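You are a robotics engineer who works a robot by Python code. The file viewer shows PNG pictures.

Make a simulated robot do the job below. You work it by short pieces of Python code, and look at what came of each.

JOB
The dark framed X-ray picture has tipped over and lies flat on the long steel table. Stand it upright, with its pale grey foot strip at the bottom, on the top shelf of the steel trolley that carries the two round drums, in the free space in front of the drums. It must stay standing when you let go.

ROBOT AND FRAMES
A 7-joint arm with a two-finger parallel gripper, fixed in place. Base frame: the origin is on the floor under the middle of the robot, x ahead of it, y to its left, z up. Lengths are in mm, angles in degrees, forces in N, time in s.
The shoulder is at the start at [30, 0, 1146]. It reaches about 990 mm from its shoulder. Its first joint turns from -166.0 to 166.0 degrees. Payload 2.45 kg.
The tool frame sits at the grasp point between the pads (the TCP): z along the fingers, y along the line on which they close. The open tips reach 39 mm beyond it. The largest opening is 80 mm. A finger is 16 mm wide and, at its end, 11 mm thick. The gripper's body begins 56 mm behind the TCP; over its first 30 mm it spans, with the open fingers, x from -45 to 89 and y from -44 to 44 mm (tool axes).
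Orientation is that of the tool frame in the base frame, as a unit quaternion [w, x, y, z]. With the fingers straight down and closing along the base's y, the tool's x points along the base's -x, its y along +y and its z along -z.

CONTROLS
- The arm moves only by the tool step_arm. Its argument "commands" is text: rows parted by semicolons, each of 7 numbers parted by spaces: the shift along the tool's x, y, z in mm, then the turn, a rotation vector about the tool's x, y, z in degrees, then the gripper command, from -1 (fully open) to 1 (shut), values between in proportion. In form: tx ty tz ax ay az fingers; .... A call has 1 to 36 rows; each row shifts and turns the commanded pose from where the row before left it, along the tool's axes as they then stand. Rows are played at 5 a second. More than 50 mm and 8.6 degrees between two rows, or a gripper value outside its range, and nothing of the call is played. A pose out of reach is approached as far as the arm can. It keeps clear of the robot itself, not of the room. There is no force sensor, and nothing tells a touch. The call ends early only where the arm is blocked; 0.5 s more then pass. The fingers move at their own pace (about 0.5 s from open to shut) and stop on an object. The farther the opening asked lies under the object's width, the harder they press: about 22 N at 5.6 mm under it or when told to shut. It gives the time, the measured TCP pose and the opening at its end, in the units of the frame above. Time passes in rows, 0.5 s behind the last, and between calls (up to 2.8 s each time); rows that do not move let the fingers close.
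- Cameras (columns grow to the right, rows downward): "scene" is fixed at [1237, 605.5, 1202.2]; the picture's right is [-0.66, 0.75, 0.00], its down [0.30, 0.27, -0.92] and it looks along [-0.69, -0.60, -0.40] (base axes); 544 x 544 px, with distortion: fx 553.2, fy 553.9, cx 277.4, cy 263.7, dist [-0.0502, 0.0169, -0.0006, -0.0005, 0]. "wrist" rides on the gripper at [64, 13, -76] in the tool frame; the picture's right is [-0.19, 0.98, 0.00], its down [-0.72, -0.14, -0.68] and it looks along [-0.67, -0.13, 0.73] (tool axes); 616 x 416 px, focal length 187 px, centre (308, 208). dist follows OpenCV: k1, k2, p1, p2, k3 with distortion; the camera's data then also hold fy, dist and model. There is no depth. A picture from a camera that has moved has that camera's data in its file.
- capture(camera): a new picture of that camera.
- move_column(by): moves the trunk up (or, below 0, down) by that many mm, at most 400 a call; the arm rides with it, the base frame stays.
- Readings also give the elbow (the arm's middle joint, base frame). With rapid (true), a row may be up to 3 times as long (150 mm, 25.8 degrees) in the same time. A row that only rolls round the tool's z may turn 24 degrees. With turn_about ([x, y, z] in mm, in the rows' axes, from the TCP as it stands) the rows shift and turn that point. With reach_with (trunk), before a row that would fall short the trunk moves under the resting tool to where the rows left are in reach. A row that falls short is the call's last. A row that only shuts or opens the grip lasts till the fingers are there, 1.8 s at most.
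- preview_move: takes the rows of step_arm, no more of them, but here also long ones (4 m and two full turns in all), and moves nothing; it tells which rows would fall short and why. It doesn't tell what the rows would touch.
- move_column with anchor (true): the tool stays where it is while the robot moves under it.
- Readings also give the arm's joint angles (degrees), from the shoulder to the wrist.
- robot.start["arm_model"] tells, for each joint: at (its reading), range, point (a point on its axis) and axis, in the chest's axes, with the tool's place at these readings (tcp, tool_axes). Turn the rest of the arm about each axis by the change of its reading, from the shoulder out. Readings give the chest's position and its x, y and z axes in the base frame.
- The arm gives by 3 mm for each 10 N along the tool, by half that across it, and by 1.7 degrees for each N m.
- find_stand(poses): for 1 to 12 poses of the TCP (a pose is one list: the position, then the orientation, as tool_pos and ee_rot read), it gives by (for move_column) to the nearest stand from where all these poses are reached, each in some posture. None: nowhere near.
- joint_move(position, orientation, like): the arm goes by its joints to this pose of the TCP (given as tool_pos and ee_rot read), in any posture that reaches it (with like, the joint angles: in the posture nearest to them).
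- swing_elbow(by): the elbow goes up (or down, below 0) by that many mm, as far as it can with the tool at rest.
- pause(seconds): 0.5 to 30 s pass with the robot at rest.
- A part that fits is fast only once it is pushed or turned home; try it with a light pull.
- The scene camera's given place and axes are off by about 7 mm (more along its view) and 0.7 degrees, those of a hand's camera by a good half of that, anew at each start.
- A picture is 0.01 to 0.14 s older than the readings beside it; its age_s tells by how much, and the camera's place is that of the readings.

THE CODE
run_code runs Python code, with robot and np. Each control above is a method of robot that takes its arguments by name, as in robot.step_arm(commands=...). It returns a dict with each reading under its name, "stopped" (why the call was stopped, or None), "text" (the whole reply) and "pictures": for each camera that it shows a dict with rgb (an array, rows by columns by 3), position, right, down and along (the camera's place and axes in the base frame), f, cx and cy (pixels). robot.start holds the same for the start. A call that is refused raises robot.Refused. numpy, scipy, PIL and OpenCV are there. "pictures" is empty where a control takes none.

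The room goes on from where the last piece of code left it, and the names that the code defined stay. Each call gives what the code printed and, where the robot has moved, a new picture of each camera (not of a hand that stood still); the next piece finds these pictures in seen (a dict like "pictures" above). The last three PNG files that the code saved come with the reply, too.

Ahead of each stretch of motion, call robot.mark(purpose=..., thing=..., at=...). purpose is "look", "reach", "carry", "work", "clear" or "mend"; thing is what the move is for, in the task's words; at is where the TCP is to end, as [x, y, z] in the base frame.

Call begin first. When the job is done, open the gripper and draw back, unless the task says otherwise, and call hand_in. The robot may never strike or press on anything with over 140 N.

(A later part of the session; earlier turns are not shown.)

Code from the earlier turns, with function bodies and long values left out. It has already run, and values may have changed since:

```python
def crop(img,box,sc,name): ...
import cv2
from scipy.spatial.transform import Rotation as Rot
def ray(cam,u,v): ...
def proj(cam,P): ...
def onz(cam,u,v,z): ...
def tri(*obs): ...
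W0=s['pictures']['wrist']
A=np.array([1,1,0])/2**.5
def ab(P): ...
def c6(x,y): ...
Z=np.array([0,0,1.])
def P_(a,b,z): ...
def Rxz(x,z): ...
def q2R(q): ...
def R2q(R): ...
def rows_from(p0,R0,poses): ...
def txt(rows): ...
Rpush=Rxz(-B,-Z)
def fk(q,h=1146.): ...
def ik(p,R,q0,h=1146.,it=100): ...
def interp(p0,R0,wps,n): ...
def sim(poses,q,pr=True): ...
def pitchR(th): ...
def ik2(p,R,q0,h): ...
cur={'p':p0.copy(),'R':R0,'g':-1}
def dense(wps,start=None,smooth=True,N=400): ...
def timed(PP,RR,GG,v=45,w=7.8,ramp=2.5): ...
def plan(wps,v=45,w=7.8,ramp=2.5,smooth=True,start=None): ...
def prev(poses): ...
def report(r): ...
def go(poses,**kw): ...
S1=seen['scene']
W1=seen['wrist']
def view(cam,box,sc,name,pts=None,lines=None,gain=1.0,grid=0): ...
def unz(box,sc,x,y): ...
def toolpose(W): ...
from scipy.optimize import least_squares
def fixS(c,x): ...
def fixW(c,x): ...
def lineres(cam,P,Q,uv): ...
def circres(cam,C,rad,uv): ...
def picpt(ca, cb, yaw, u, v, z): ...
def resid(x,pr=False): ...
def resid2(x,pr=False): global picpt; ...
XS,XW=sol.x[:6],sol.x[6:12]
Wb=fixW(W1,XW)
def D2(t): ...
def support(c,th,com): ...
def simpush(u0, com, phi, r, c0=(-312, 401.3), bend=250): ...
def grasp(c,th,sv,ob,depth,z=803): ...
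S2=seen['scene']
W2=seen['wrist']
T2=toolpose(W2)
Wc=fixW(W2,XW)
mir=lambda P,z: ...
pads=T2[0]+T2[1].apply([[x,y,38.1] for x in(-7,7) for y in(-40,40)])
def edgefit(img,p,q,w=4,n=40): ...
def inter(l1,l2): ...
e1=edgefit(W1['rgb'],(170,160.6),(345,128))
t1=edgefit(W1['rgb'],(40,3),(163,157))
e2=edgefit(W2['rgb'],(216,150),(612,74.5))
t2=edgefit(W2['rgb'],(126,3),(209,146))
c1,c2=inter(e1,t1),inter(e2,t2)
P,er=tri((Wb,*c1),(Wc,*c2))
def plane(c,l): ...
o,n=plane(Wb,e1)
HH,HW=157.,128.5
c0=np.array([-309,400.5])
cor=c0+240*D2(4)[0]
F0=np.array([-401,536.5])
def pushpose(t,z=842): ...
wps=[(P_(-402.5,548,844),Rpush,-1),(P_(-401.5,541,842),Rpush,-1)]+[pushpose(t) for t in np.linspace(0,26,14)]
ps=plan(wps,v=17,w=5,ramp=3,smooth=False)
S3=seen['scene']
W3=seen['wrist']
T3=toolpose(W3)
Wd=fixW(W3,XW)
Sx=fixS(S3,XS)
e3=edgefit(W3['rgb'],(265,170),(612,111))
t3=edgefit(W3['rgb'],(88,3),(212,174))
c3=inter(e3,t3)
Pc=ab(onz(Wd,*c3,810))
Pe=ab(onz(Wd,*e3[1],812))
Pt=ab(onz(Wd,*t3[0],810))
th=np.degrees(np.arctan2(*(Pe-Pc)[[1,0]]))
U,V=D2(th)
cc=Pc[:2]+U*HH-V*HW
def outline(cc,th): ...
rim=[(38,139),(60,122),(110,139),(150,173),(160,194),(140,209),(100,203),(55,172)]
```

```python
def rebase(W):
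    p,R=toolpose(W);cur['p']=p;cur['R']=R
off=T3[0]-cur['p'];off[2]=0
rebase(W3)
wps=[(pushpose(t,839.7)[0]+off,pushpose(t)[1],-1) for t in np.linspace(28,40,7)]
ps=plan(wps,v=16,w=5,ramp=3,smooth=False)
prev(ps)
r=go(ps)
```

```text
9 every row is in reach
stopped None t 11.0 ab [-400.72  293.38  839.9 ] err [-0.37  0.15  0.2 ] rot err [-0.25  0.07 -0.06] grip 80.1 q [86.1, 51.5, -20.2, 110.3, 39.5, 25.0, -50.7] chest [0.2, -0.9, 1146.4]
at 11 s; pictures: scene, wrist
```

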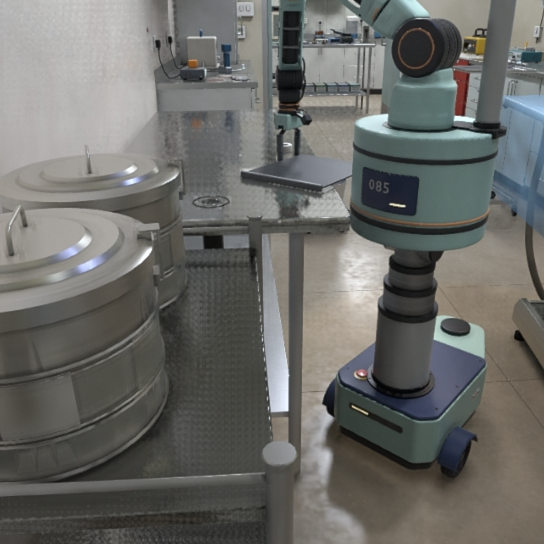

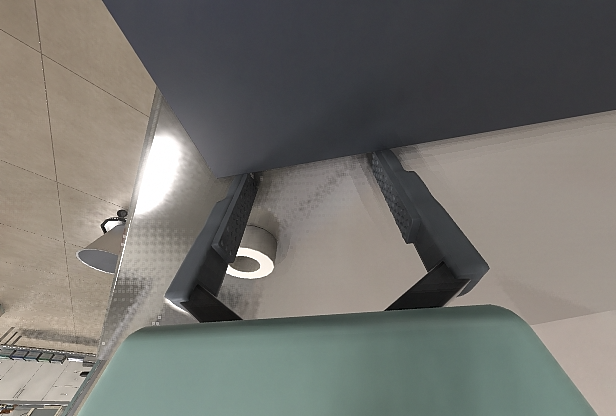

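```python
S4=seen['scene'];W4=seen['wrist'];T4=toolpose(W4);rebase(W4);print(ab(T4[0]))
We=fixW(W4,XW);Sx=fixS(S4,XS)
e4=edgefit(W4['rgb'],(265,170),(612,111));t4=edgefit(W4['rgb'],(102,3),(152,80));c4=inter(e4,t4);print(c4)
Pc=ab(onz(We,*c4,806));Pe=ab(onz(We,*e4[1],809));Pt=ab(onz(We,*t4[0],806));print(Pc,Pe,Pt,np.degrees(np.arctan2(*(Pe-Pc)[[1,0]])),np.degrees(np.arctan2(*(Pt-Pc)[[1,0]]))+90)
th=np.degrees(np.arctan2(*(Pe-Pc)[[1,0]]));U,V=D2(th);HH=158.;cc=Pc[:2]+U*HH-V*HW;print(th,cc)
for uv in[(156,90),(140,165),(120,262),(98,358)]: print('table edge',ab(onz(We,*uv,797)))
view(Sx,(225,130,375,205),9,'a.png',lines=outline(cc,th),gain=1.3)
view(We,(60,0,320,290),4.5,'b.png',lines=[[P_(-350,203,800),P_(-900,203,800)]],gain=1.3)
U3=P_(*U,0);V3=P_(*V,0)
def onpic(u,v,z): return P_(*cc,z)+U3*u+V3*v
Rg=Rxz(-V3,U3)
pg=onpic(-HH+19,-8,803.5);ppre=onpic(-HH-39-22,-8,803.5)
print('tip corners',[ab(pg+Rg.apply([x,0,39])) for x in(-9,9)],'body',ab(pg+Rg.apply([-45,0,-56])))
def tilt(t): return Rot.from_rotvec(np.cross(-Z,U3)*np.radians(t))*Rxz(-V3,-Z)
wps=[(cur['p']+V3*6+Z*22,cur['R'],-1),(onpic(-135,105,893),tilt(18),-1),(onpic(-205,25,872),tilt(62),-1),(ppre,Rg,-1)]
ps1=plan(wps)
q=r['joint angles']
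for p,R,g in ps1:
    q,e=ik(p,R,q);tp=[p+R.apply([0,y,39]) for y in(-51,51)]
    print(ab(p),q,round(e,3),'tips uvz',[np.array([(t-onpic(0,0,0))@U3,(t-onpic(0,0,0))@V3,t[2]]).round() for t in tp],'tape',round(min(np.linalg.norm(t-P_(-500,301,815)) for t in tp)))
prev(ps1+[(pg,Rg,-1)])
```

```text
[-400.21  292.03  840.88]
[216.17 178.46]
[-443.05  245.61  806.  ] [-276.2   384.44  809.  ] [-391.52  182.63  806.  ] 39.763294243375746 39.293650792051615
39.763294243375746 [-239.41  247.89]
table edge [-416.39  200.21  797.  ]
table edge [-473.17  200.39  797.  ]
table edge [-631.04  201.53  797.  ]
table edge [-1363.92   201.25   797.  ]
tip corners [array([-316.92,  184.7 ,  803.5 ]), array([-305.4 ,  170.86,  803.5 ])] body [-412.97  151.61  803.5 ]
[-401.64  294.33  849.24] [ 85.3   50.62 -21.02 110.34  39.08  25.98 -49.92] 0.0 tips uvz [array([-146.,  139.,  810.]), array([-44., 140., 810.])] tape 71
[-406.07  291.97  873.33] [ 85.87  48.02 -21.95 110.24  37.98  29.62 -50.09] 0.0 tips uvz [array([-150.,  140.,  833.]), array([-48., 141., 836.])] tape 71
[-408.88  267.6   887.7 ] [ 93.95  45.73 -18.32 110.52  38.88  35.07 -56.45] 0.0 tips uvz [array([-162.,  123.,  841.]), array([-61., 124., 857.])] tape 88
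[-410.18  245.98  892.81] [101.36  45.61 -15.21 109.69  40.11  41.3  -62.21] 0.0 tips uvz [array([-170.,  108.,  841.]), array([-73., 108., 870.])] tape 103
[-410.85  229.36  892.71] [107.46  47.04 -12.86 107.87  41.11  48.   -66.66] 0.0 tips uvz [array([-174.,   95.,  836.]), array([-81.,  95., 878.])] tape 114
[-411.49  211.01  891.34] [112.94  49.21 -11.18 105.63  41.53  55.08 -70.35] 0.0 tips uvz [array([-179.,   82.,  831.]), array([-92.,  82., 885.])] tape 127
[-412.08  191.06  888.63] [117.95  52.04  -9.93 102.94  41.43  62.38 -73.34] 0.0 tips uvz [array([-184.,   67.,  826.]), array([-105.,   67.,  890.])] tape 142
[-412.56  170.66  884.4 ] [122.5   55.46  -8.91  99.76  40.94  69.74 -75.67] 0.0 tips uvz [array([-189.,   51.,  821.]), array([-119.,   51.,  895.])] tape 158
[-412.87  151.79  878.79] [126.52  59.36  -7.94  96.12  40.24  77.06 -77.3 ] 0.0 tips uvz [array([-193.,   37.,  815.]), array([-133.,   37.,  897.])] tape 173
[-412.98  136.52  872.28] [129.92  63.59  -6.86  92.11  39.57  84.23 -78.21] 0.0 tips uvz [array([-195.,   25.,  809.]), array([-146.,   25.,  899.])] tape 184
[-411.94  124.68  861.27] [132.78  68.46  -5.63  87.77  39.05  90.98 -78.71] 0.0 tips uvz [array([-193.,   16.,  800.]), array([-157.,   16.,  895.])] tape 194
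[-409.26  114.71  843.37] [135.25  74.23  -4.3   82.88  38.63  97.33 -78.98] 0.0 tips uvz [array([-189.,    6.,  785.]), array([-166.,    6.,  884.])] tape 205
[-405.82  106.9   822.53] [137.24  80.31  -3.    77.61  38.32 103.29 -78.84] 0.0 tips uvz [array([-185.,   -2.,  768.]), array([-174.,   -2.,  869.])] tape 215
[-403.44  102.85  808.31] [138.32  84.37  -2.14  73.91  38.24 107.12 -78.48] 0.0 tips uvz [array([-181.,   -7.,  756.]), array([-179.,   -7.,  858.])] tape 219
[-402.63  101.66  803.5 ] [138.65  85.75  -1.86  72.61  38.24 108.41 -78.31] 0.0 tips uvz [array([-180.,   -8.,  752.]), array([-180.,   -8.,  854.])] tape 220
16 every row is in reach
at 11 s; pictures: scene, wrist, a.png, b.png
```

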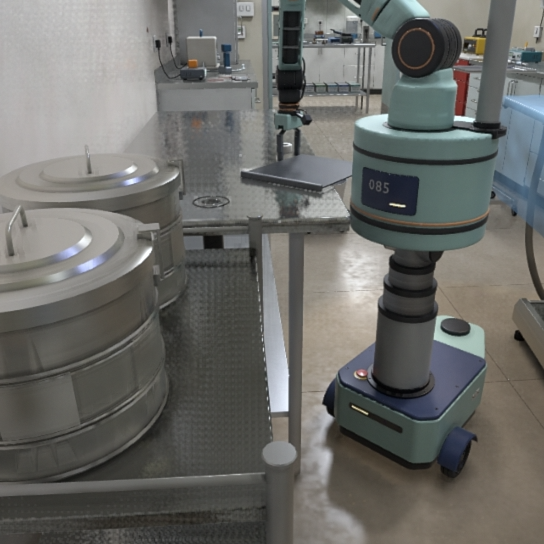

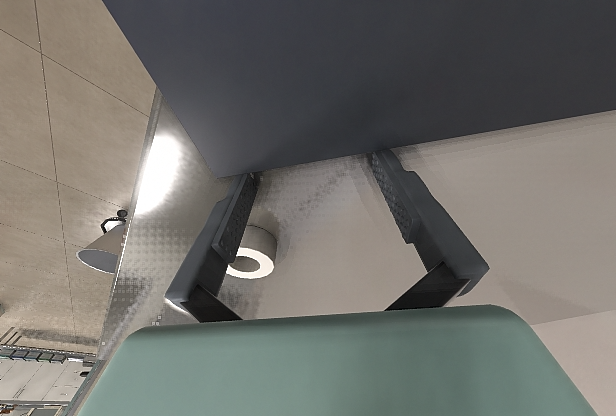

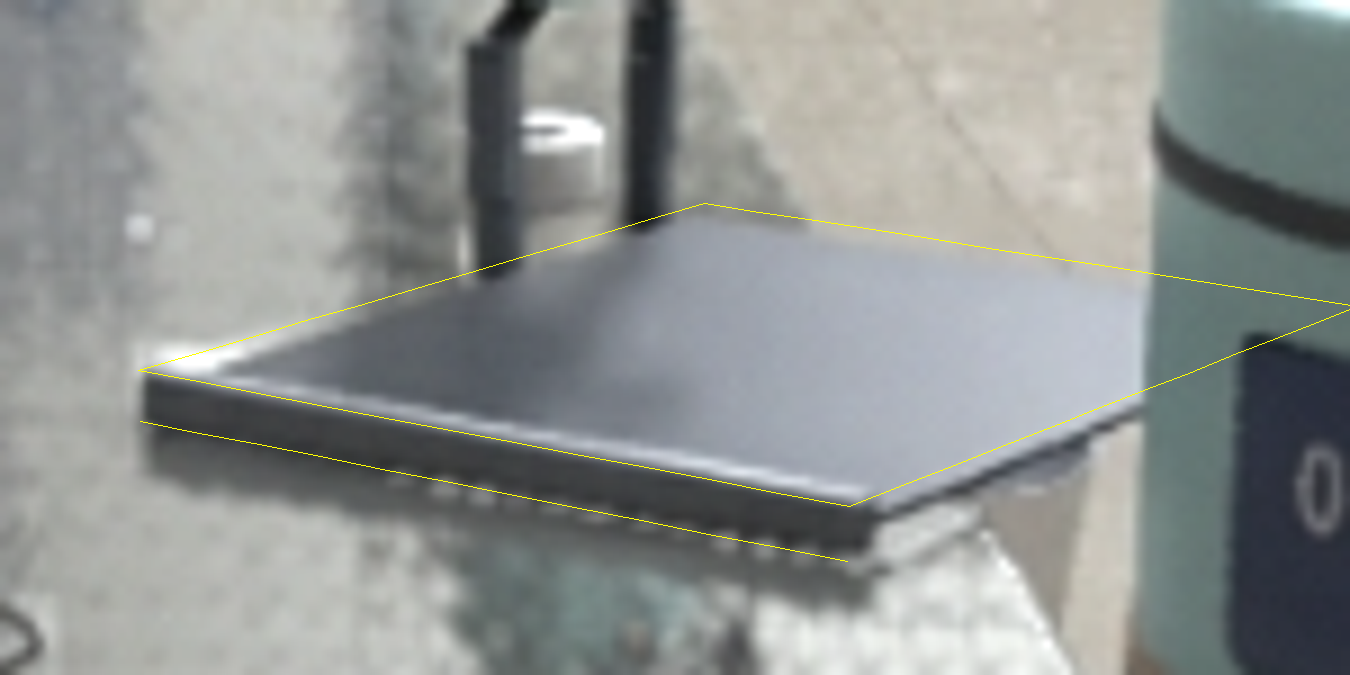

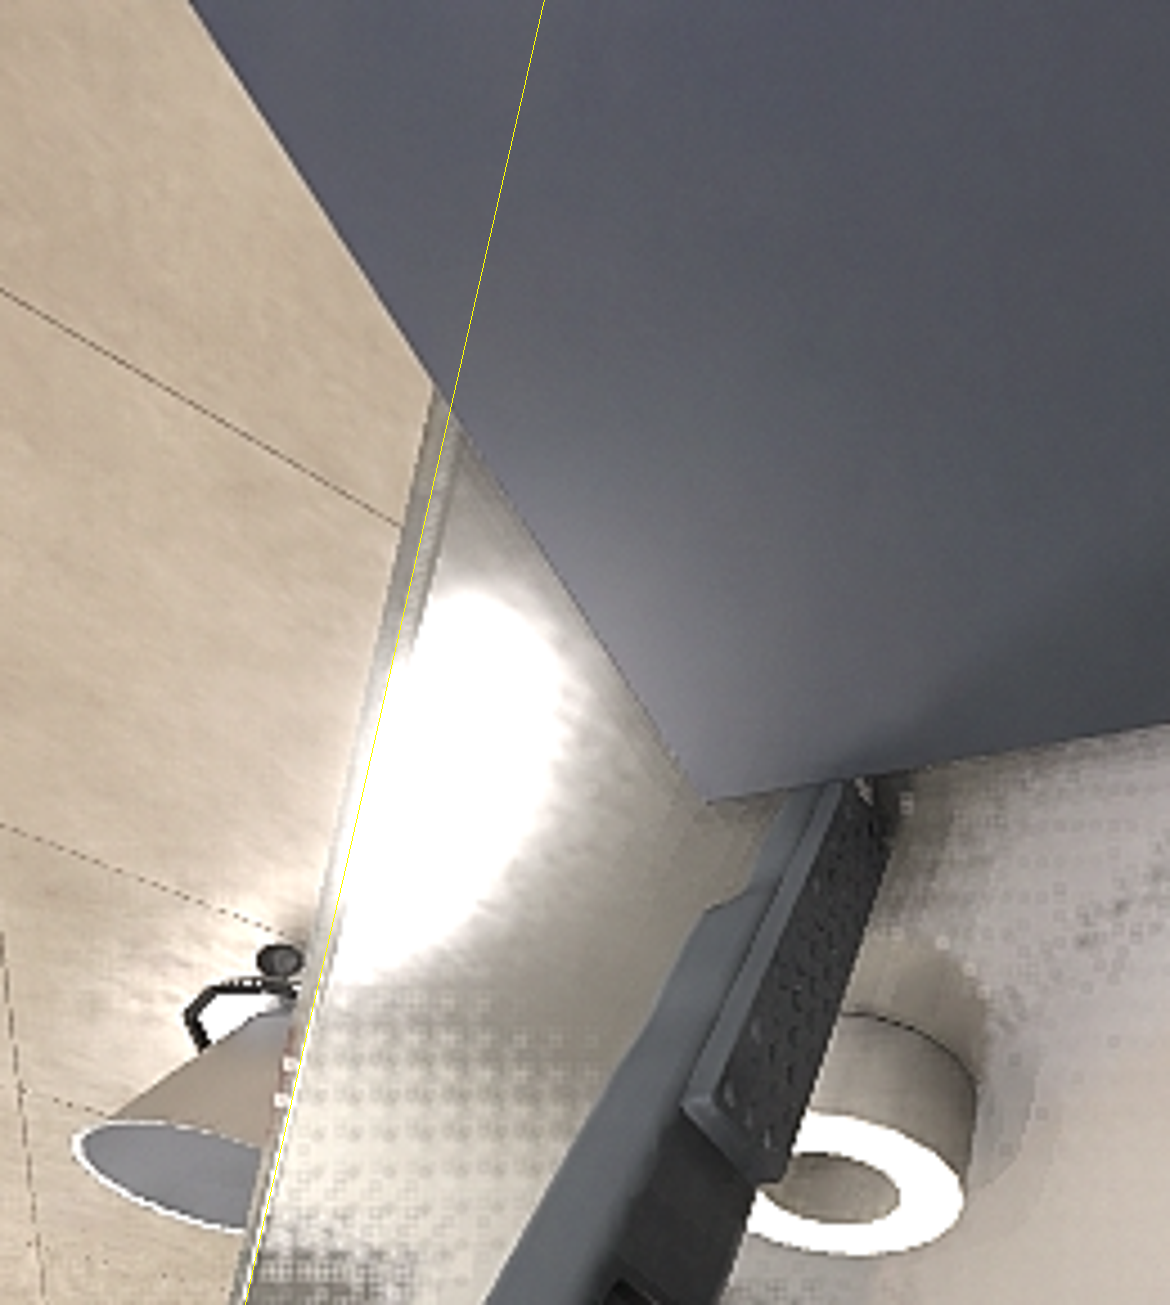

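```python
print('bucket',ab(tri((We,98,260),(fixS(S3,XS),*unz((215,130),9,1095,440)))[0]))
robot.mark(purpose='reach',thing='X-ray picture, its overhanging top edge',at=[float(v) for v in pg])
r=go(ps1)
```

```text
bucket [-1881.66  -114.44   315.12]
stopped None t 14.5 ab [-402.84  104.3   803.3 ] err [-0.2   2.63 -0.2 ] rot err [ 0.24 -0.22  0.38] grip 80.1 q [138.2, 85.9, -2.2, 72.2, 38.4, 109.0, -78.3] chest [0.1, -0.8, 1146.4]
at 14 s; pictures: scene, wrist
```

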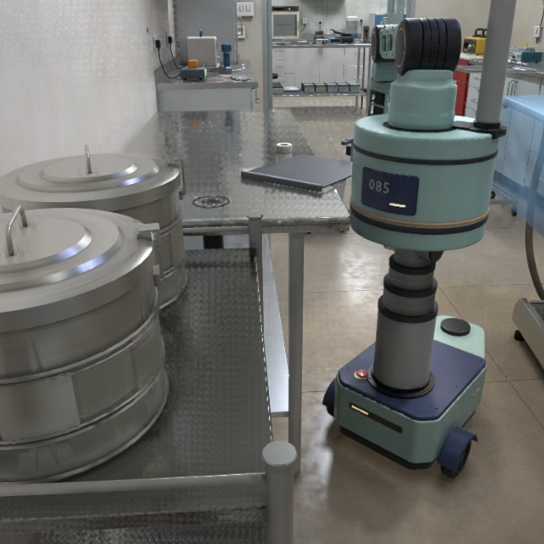

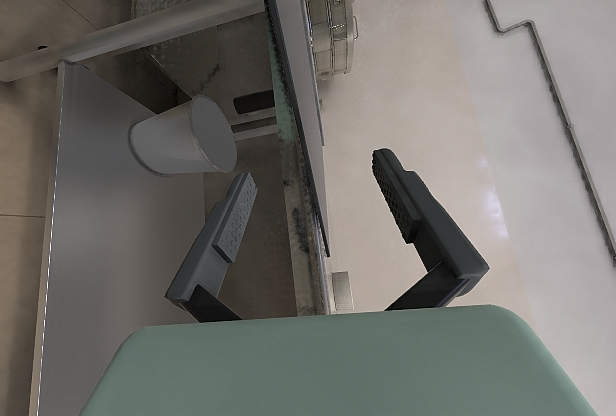

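```python
S5=seen['scene'];W5=seen['wrist'];T5=toolpose(W5);print(ab(T5[0]),np.degrees((T5[1]*Rg.inv()).as_rotvec()),ab(cur['p']))
Wf=fixW(W5,XW)
view(Wf,(230,0,370,150),8,'a.png',gain=1.6)
view(Wf,(260,140,390,320),7,'b.png',gain=1.6)
L=[[onpic(-HH,HW,z),onpic(-HH,-HW,z)] for z in(800.5,806)]+[[onpic(-HH,HW,806),onpic(HH-12,HW,811.5),onpic(HH-12,HW,817),onpic(HH-12,-HW,817)]]
view(Wf,(200,0,420,320),4,'c.png',lines=L,gain=1.6)
```

```text
[-402.32  102.08  803.42] [ 0.28 -0.2   0.33] [-402.63  101.66  803.5 ]
at 14 s; pictures: a.png, b.png, c.png
```

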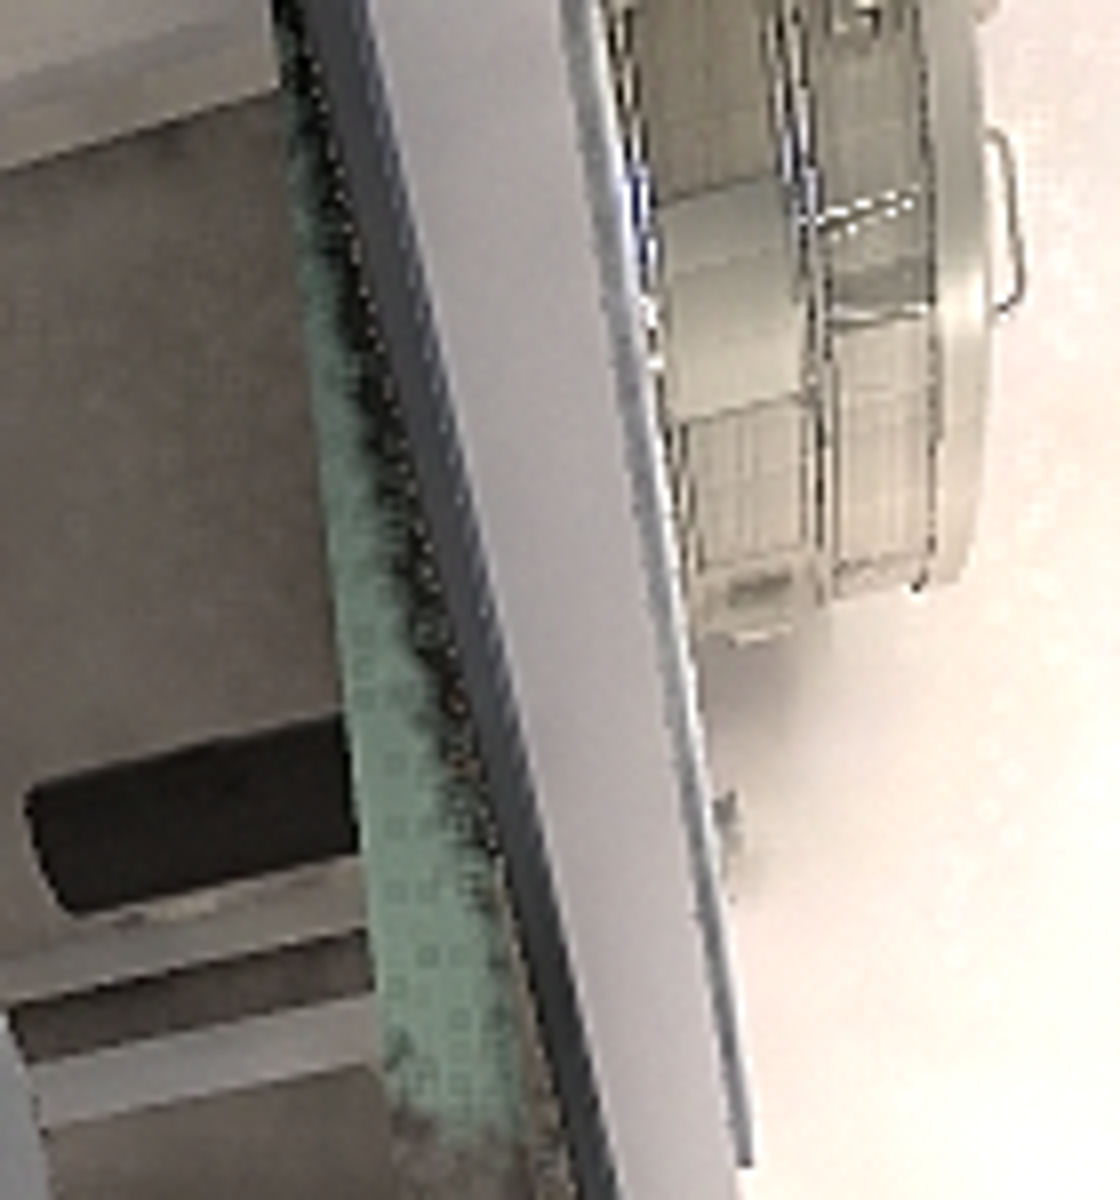

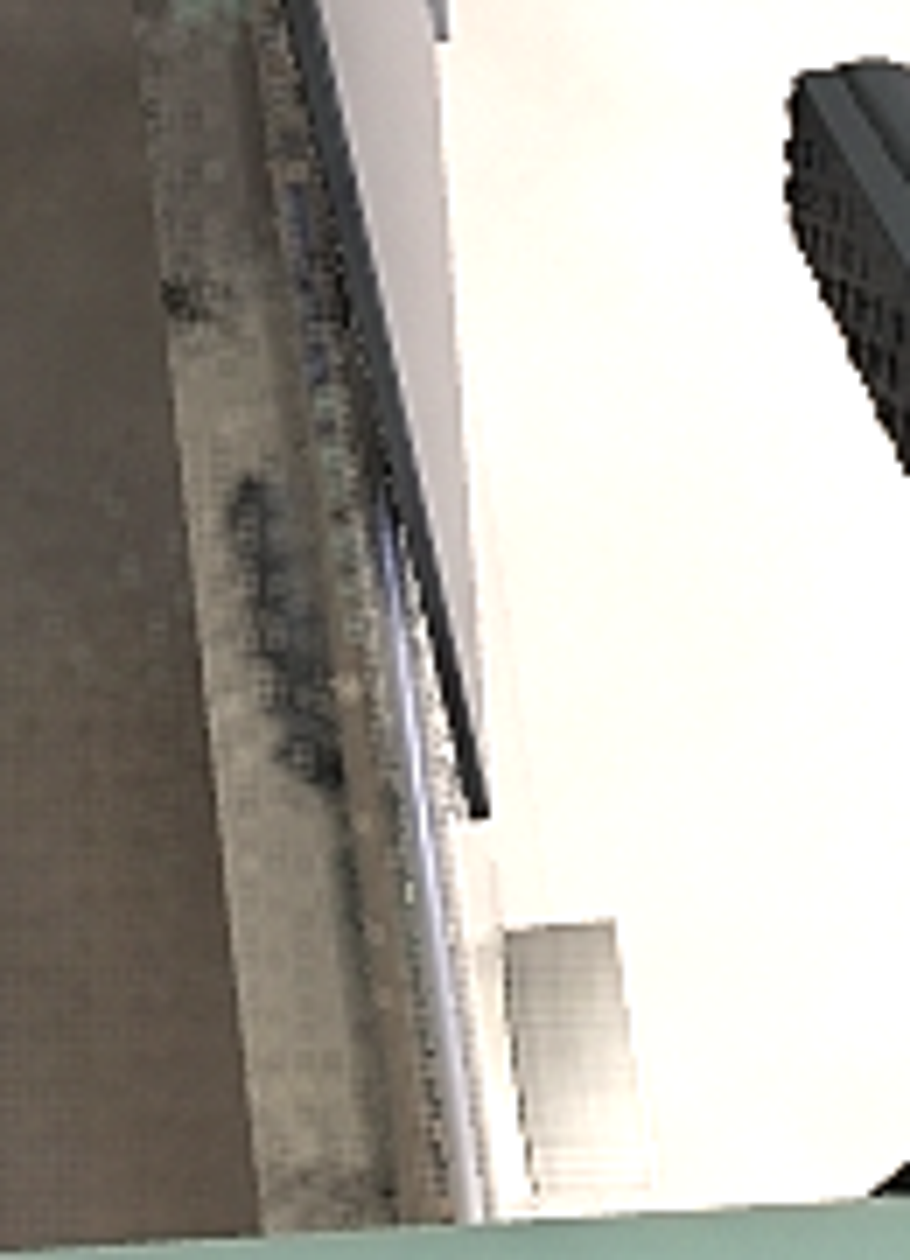

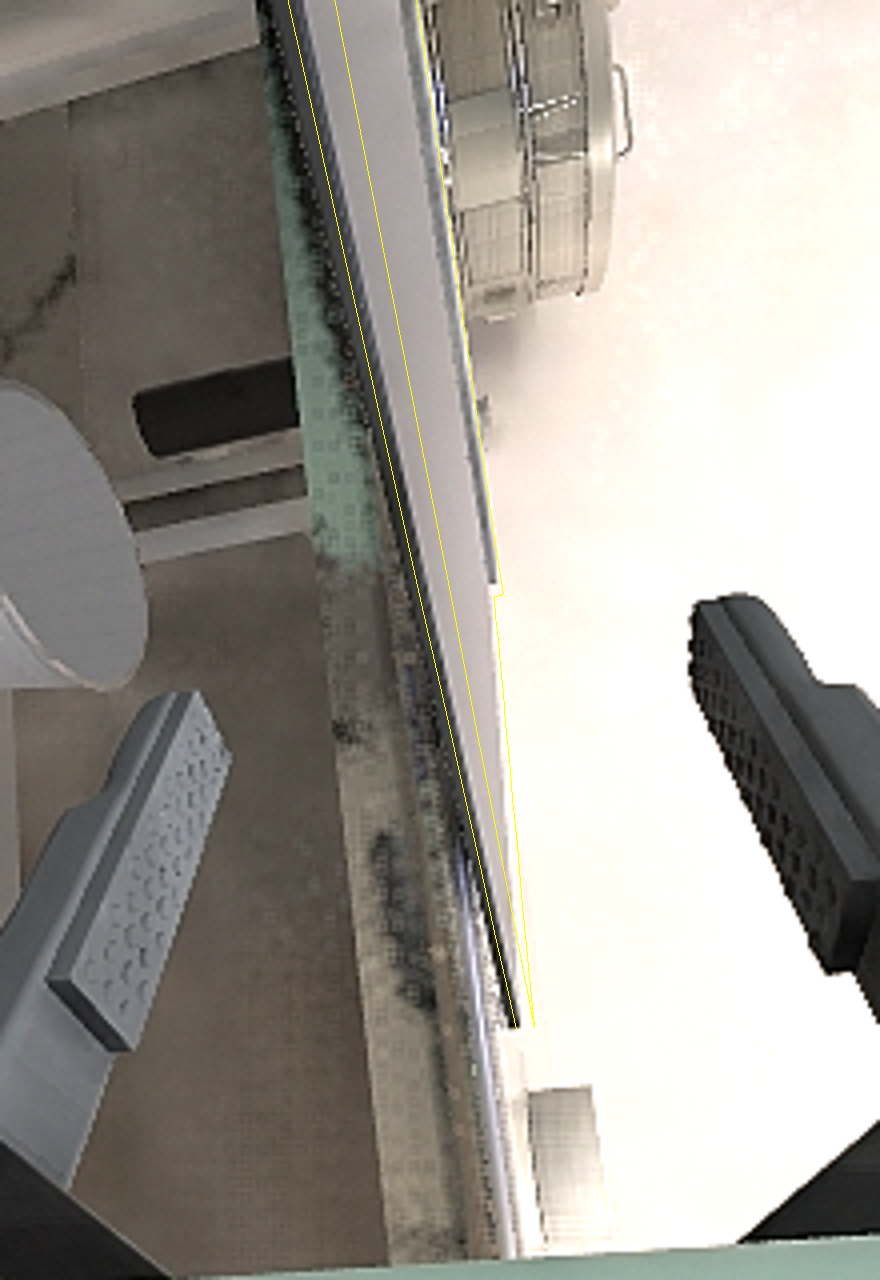

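```python
def onplane(c,uv,P,n):
    o,r_=ray(c,*uv);return o+r_*((P-o)@n)/(r_@n)
uvz=lambda P:np.array([(P-onpic(0,0,0))@U3,(P-onpic(0,0,0))@V3,P[2]])
for xy in[(300,5),(365,5),(440,590),(490,590),(573,1195),(617,1195)]: print(uvz(onplane(Wf,unz((230,0),8,*xy),onpic(-HH,0,0),U3)))
for xy in[(470,818),(490,817)]: print(uvz(onplane(Wf,unz((260,140),7,*xy),onpic(-HH,0,0),U3)))
for xy in[(735,1167),(752,1165),(562,5),(598,5)]: print('foot',uvz(onplane(Wf,unz((230,0),8,*xy),onpic(HH-12,0,0),U3)))
rebase(W5)
Rg2=Rot.from_rotvec(np.cross(U3,Z)*np.radians(1.2))*Rg;print(Rg2.apply([0,0,1]))
pg=onpic(-HH+17,-6,801.2)
ps=plan([(onpic(-HH-35,-6,801.2),Rg2,-0.4),(pg,Rg2,0.2)],v=22,w=5,ramp=2.5,smooth=False)
ps+=[(pg,Rg2,1)]
prev(ps)
r=go(ps)
```

```text
[-158.    -89.49  798.39]
[-158.    -88.74  802.16]
[-158.    -60.62  798.64]
[-158.    -59.92  802.16]
[-158.    -14.38  797.99]
[-158.    -13.58  801.96]
[-158.    126.94  798.28]
[-158.    127.31  801.77]
foot [146.   119.58 808.86]
foot [146.   119.96 813.96]
foot [ 146.   -119.81  810.77]
foot [ 146.   -118.43  817.68]
[1.   0.09 0.02]
8 every row is in reach
stopped None t 17.1 ab [-344.08  155.28  803.1 ] err [-0.12  2.19  1.9 ] rot err [ 0.18 -0.05 -0.19] grip 4.4 q [134.9, 83.0, 0.2, 85.4, 40.9, 100.0, -82.0] chest [0.2, -0.8, 1146.4]
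at 17 s; pictures: scene, wrist
```

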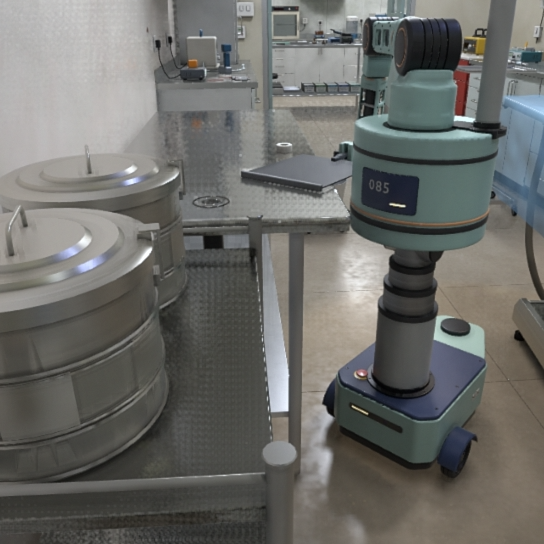

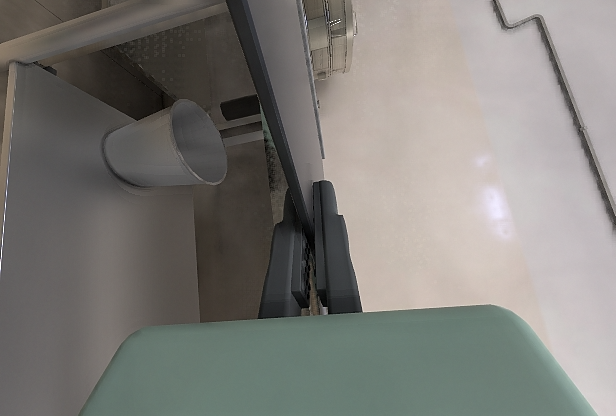

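```python
S6=seen['scene'];W6=seen['wrist'];T6=toolpose(W6);print(ab(T6[0]),np.degrees((T6[1]*Rg2.inv()).as_rotvec()),ab(cur['p']))
Wg=fixW(W6,XW)
pts=T6[0]+T6[1].apply([[7,y,z] for y in(-2.2,2.2) for z in(38,-22)])
view(Wg,(240,130,380,325),6,'a.png',pts=pts,lines=[[onpic(-HH,HW,z),onpic(-HH,-80,z)] for z in(799,803)],gain=1.8)
view(Wg,(210,0,370,190),6,'b.png',gain=1.6)
view(fixS(S6,XS),(225,130,375,205),9,'c.png',lines=outline(cc,th),gain=1.3)
```

```text
[-344.07  155.16  801.12] [ 0.36  0.01 -0.36] [-343.96  153.09  801.2 ]
at 17 s; pictures: a.png, b.png, c.png
```

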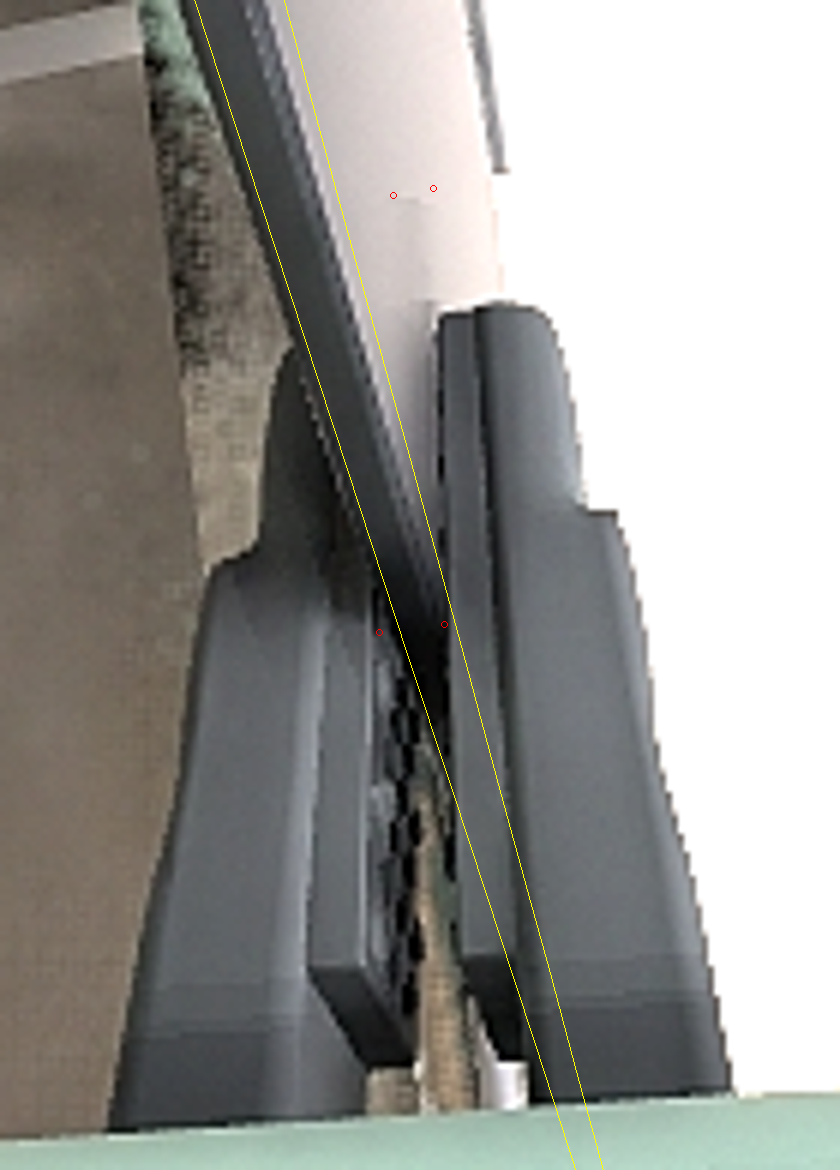

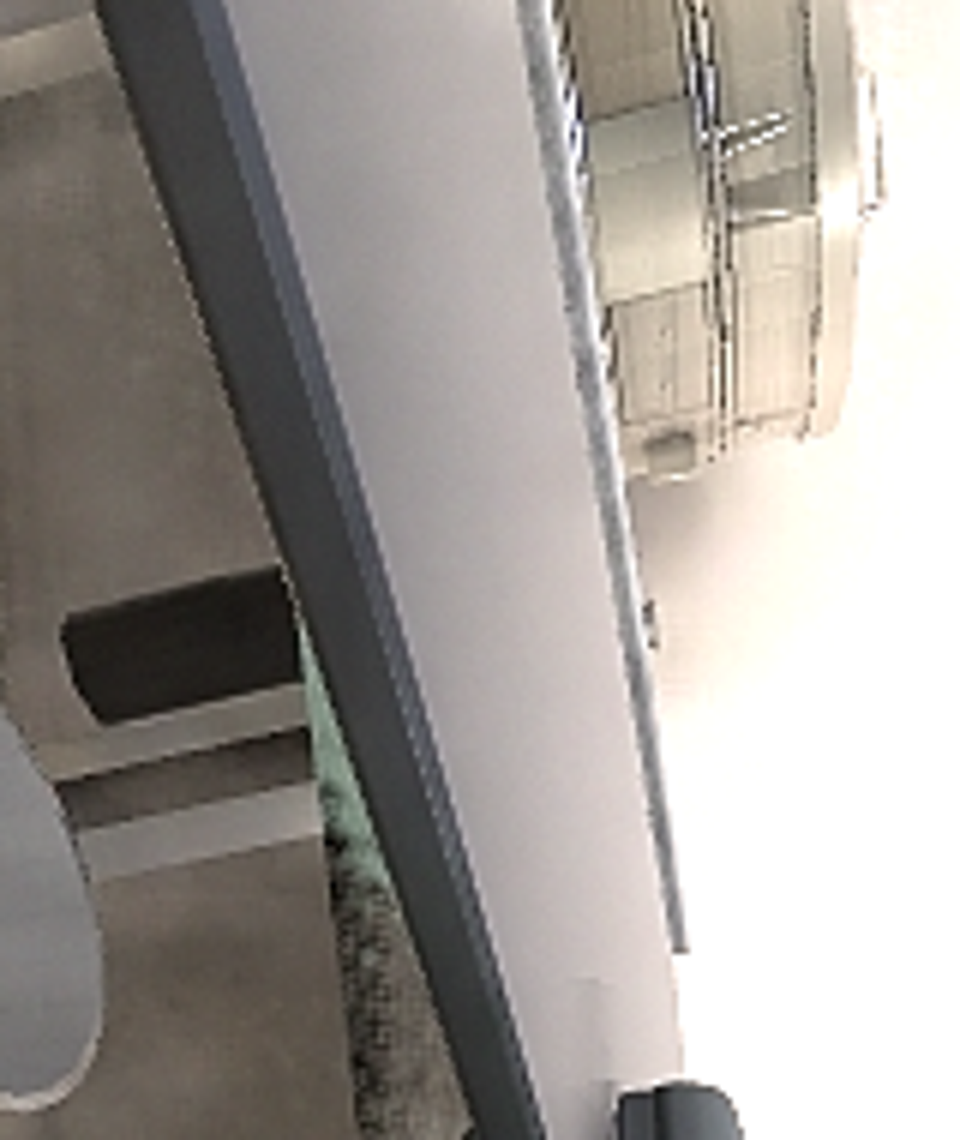

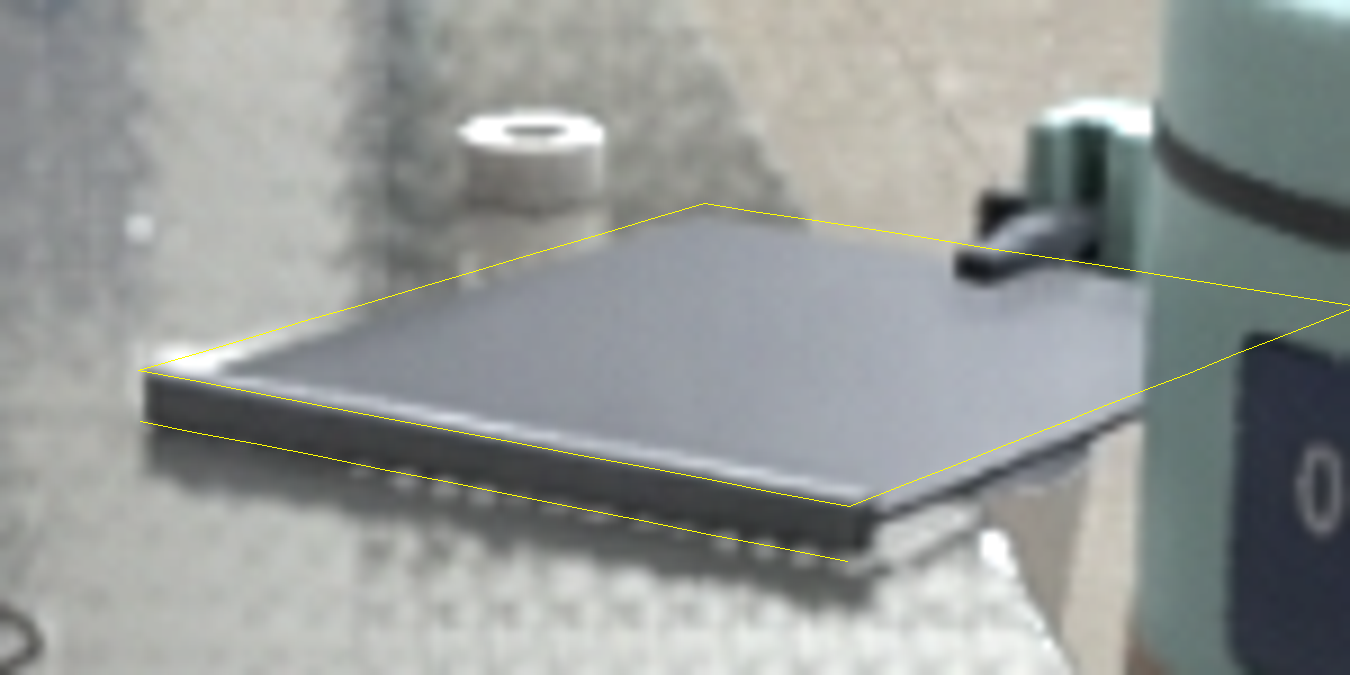

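```python
Wa=fixW(W0,XW);Sx=fixS(S6,XS)
view(Wa,(180,40,430,270),5.5,'a.png',gain=1.6)
view(Sx,(100,140,300,330),6.5,'b.png',gain=1.7)
view(Sx,(0,320,310,544),4.5,'c.png',gain=1.7)
```

```text
at 17 s; pictures: a.png, b.png, c.png
```

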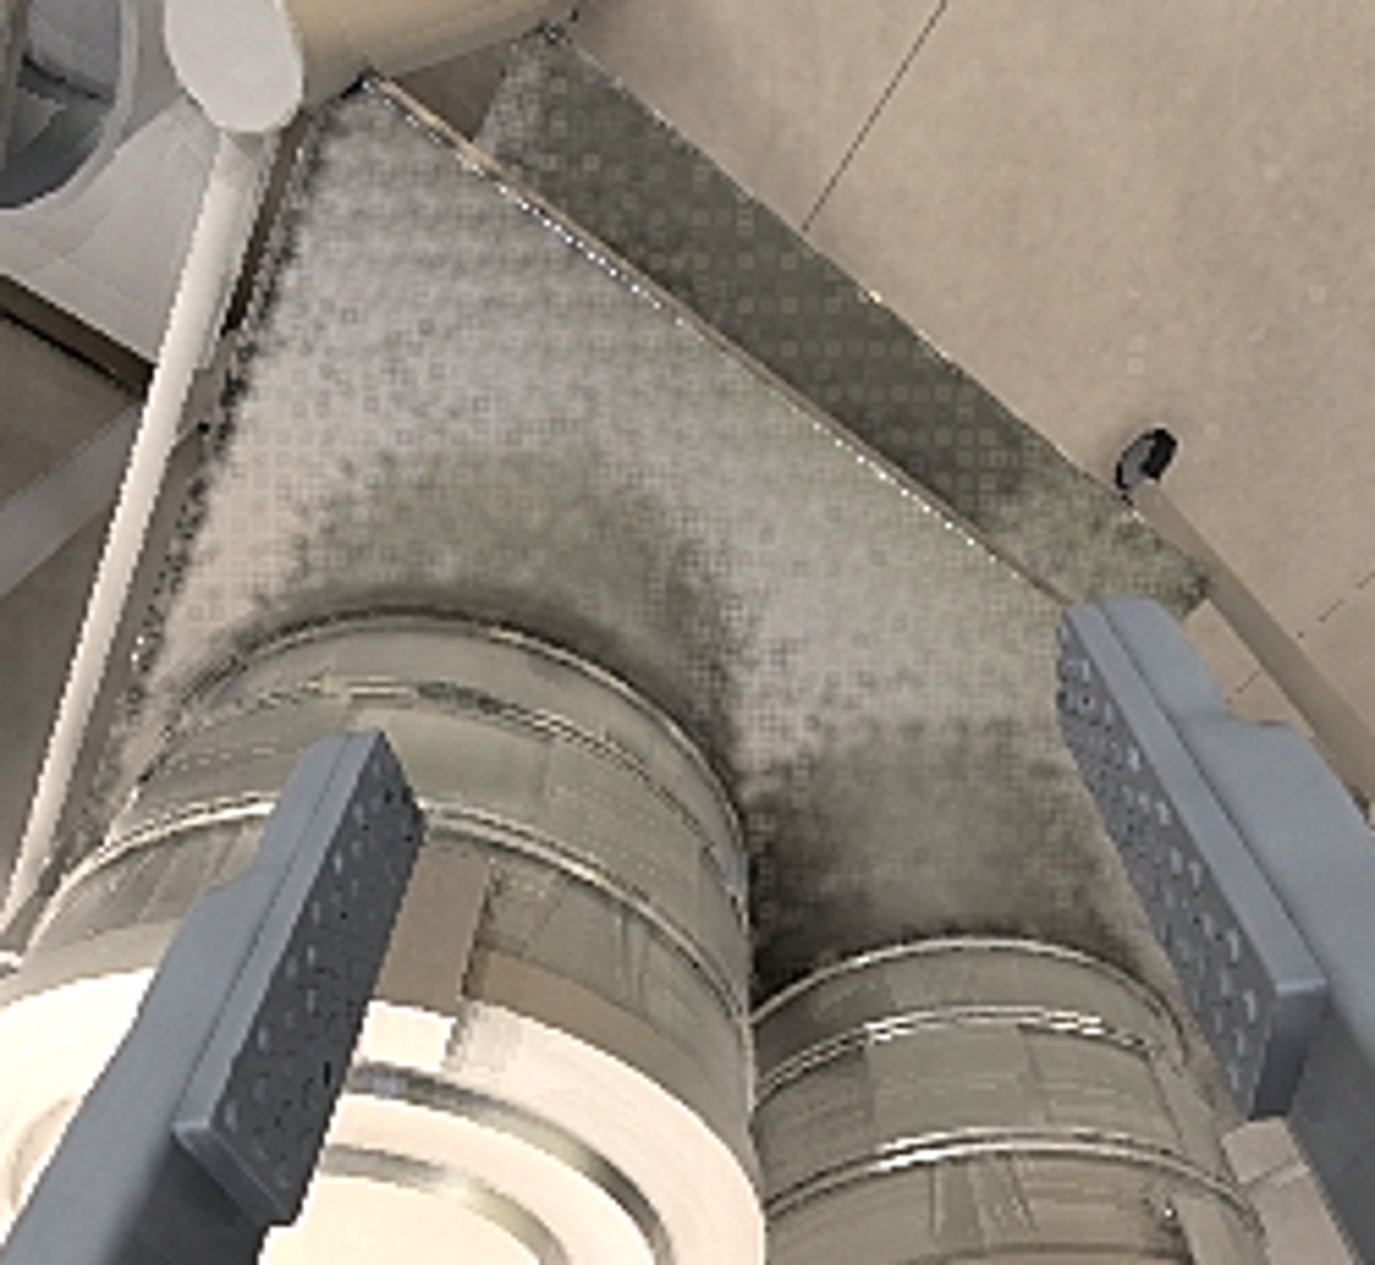

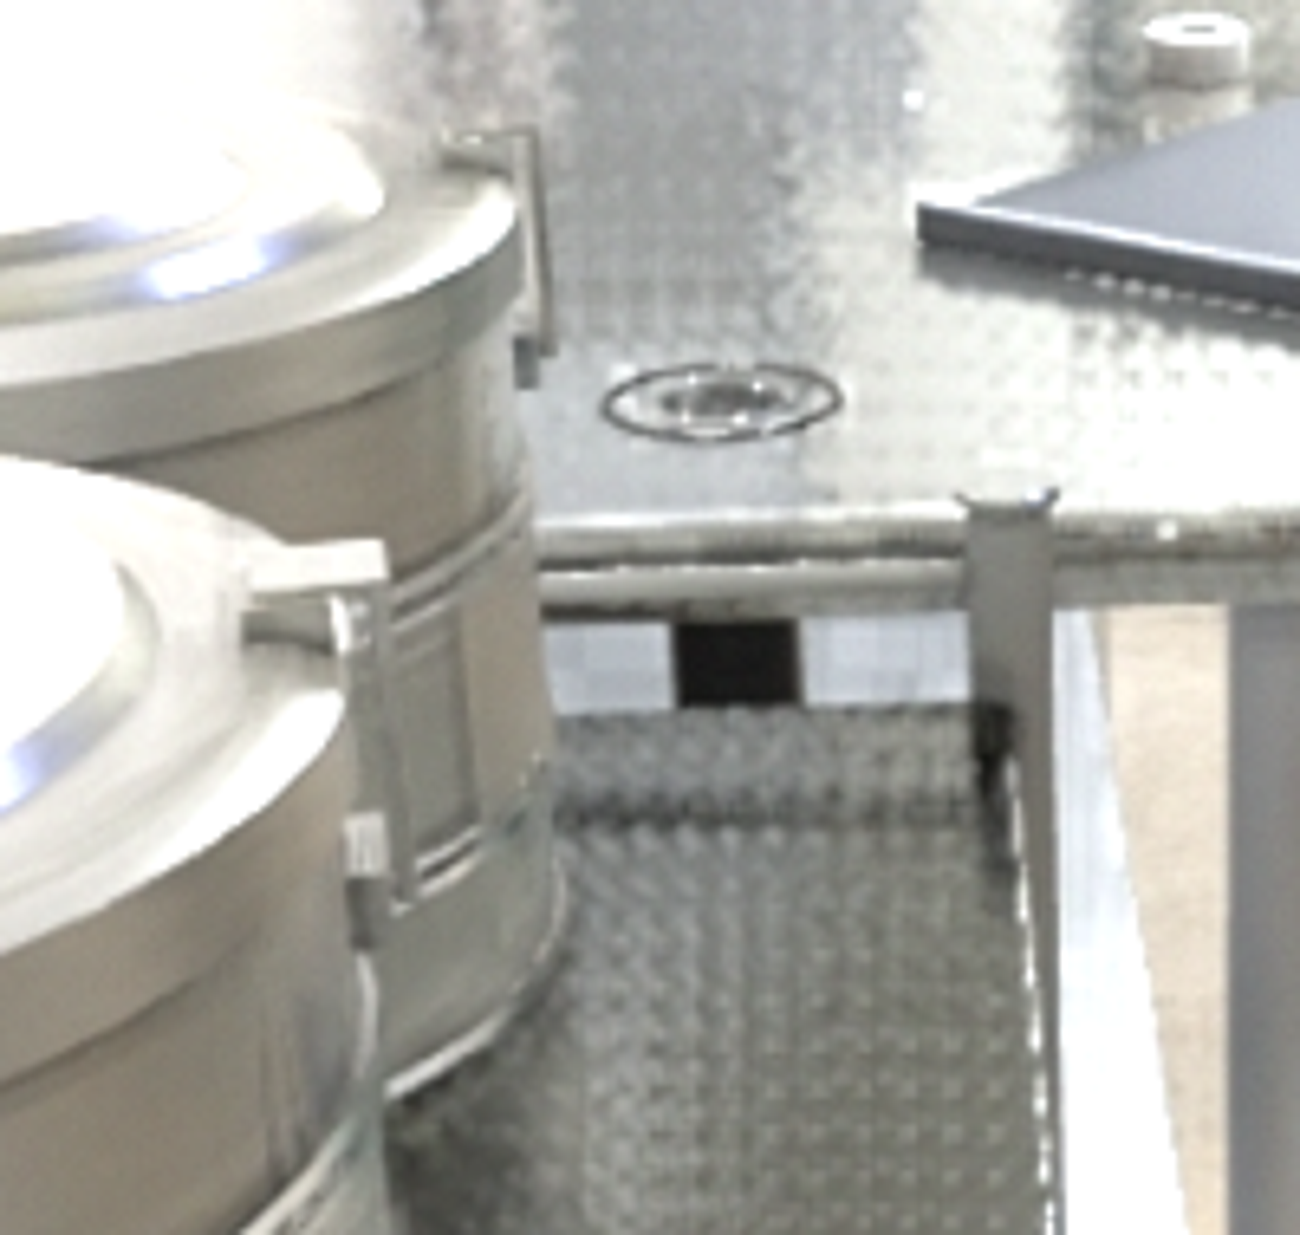

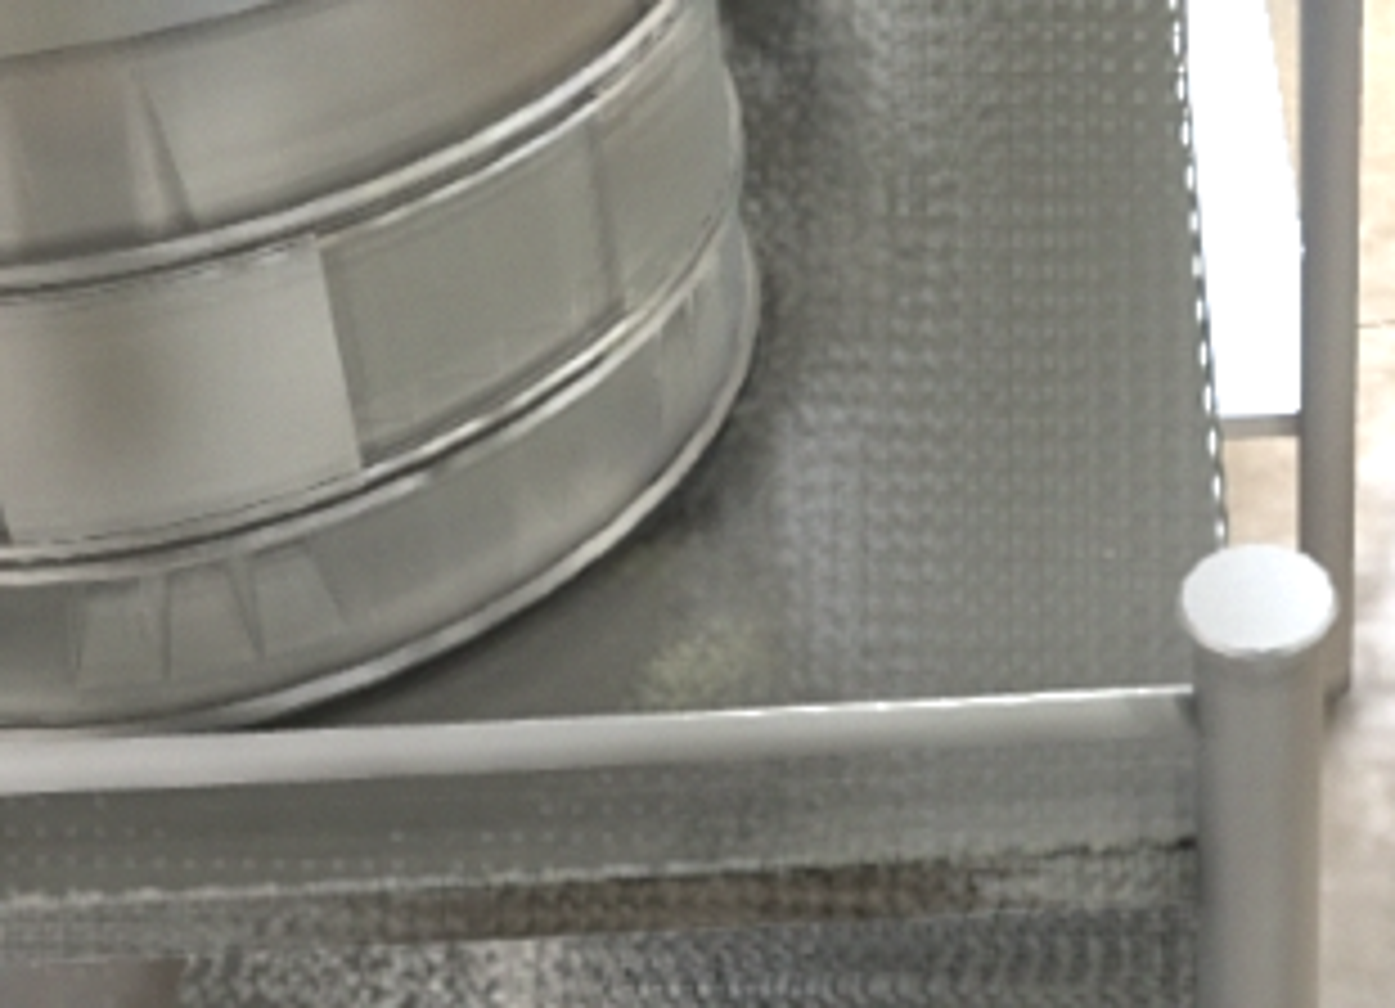

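```python
d1W=[unz((180,40),5.5,*p) for p in[(190,705),(250,650),(330,617),(420,611),(510,626),(590,659),(660,714),(715,780)]]
d2W=[unz((180,40),5.5,*p) for p in[(760,1008),(830,968),(910,943),(990,936),(1070,947),(1130,975)]]
d1S=[unz((100,140),6.5,*p) for p in[(390,1101),(450,1066),(510,1018),(550,962),(568,900)]]
d2S=[unz((0,320),4.5,*p) for p in[(270,722),(400,675),(520,612),(620,540),(700,455),(745,375),(760,300)]]
def rd(x):
    z,rad=x[:2];C1=P_(x[2],x[3],z);C2=P_(x[4],x[5],z)
    return np.array([circres(c,C,rad,uv)[0] for c,C,L in((Wa,C1,d1W),(Wa,C2,d2W),(Sx,C1,d1S),(Sx,C2,d2S)) for uv in L])
so=least_squares(rd,[725,150,400,710,720,710]);print(so.x,np.sqrt(np.diag(np.linalg.inv(so.jac.T@so.jac)))*0.5,rd(so.x))
for xy in[(600,715),(950,703),(600,818),(950,806),(600,835),(950,820)]: print(ab(onplane(Sx,unz((100,140),6.5,*xy),P_(224,0,0),A)))
for xy in[(100,893),(1150,845),(500,945),(1100,912)]: print('near',ab(onplane(Sx,unz((0,320),4.5,*xy),P_(903,0,0),A)))
o,n=plane(Wa,[unz((180,40),5.5,*p) for p in[(375,84),(1020,578)]])
for uv in[unz((100,140),6.5,1012,790),unz((100,140),6.5,1045,1200),unz((0,320),4.5,1218,520)]: print('front lip',ab(onplane(Sx,uv,o,n)))
print('latch',ab(onplane(Sx,unz((100,140),6.5,538,130),P_(so.x[2],0,0),A)),ab(onplane(Sx,unz((100,140),6.5,555,352),P_(so.x[2],0,0),A)),ab(onplane(Sx,unz((100,140),6.5,385,560),P_(so.x[4],0,0),A)))
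```

```text
[768.9  144.64 397.04 694.32 723.27 692.85] [0.86 1.34 0.95 1.23 0.62 1.2 ] [-0.74 -0.29  0.37  0.39  0.5   0.47 -0.29 -0.03  0.2  -0.16  0.03  0.17
  0.31  0.13 -0.03 -0.13 -0.25 -0.65  0.19  0.68  0.16 -0.32 -0.39 -0.39
 -0.09  0.44]
[224.   553.15 761.31]
[224.   440.05 761.94]
[224.   555.56 724.87]
[224.   441.02 725.33]
[224.   555.96 718.77]
[224.   441.16 720.28]
near [903.   672.31 762.4 ]
near [903.   441.84 761.68]
near [903.   588.09 740.74]
near [903.   453.59 741.4 ]
front lip [286.88 421.98 758.32]
front lip [546.54 422.12 764.32]
front lip [813.46 421.46 774.81]
latch [397.04 541.14 993.97] [397.04 540.89 935.54] [723.27 537.96 998.37]
at 17 s; pictures: none, as the robot has not moved
```

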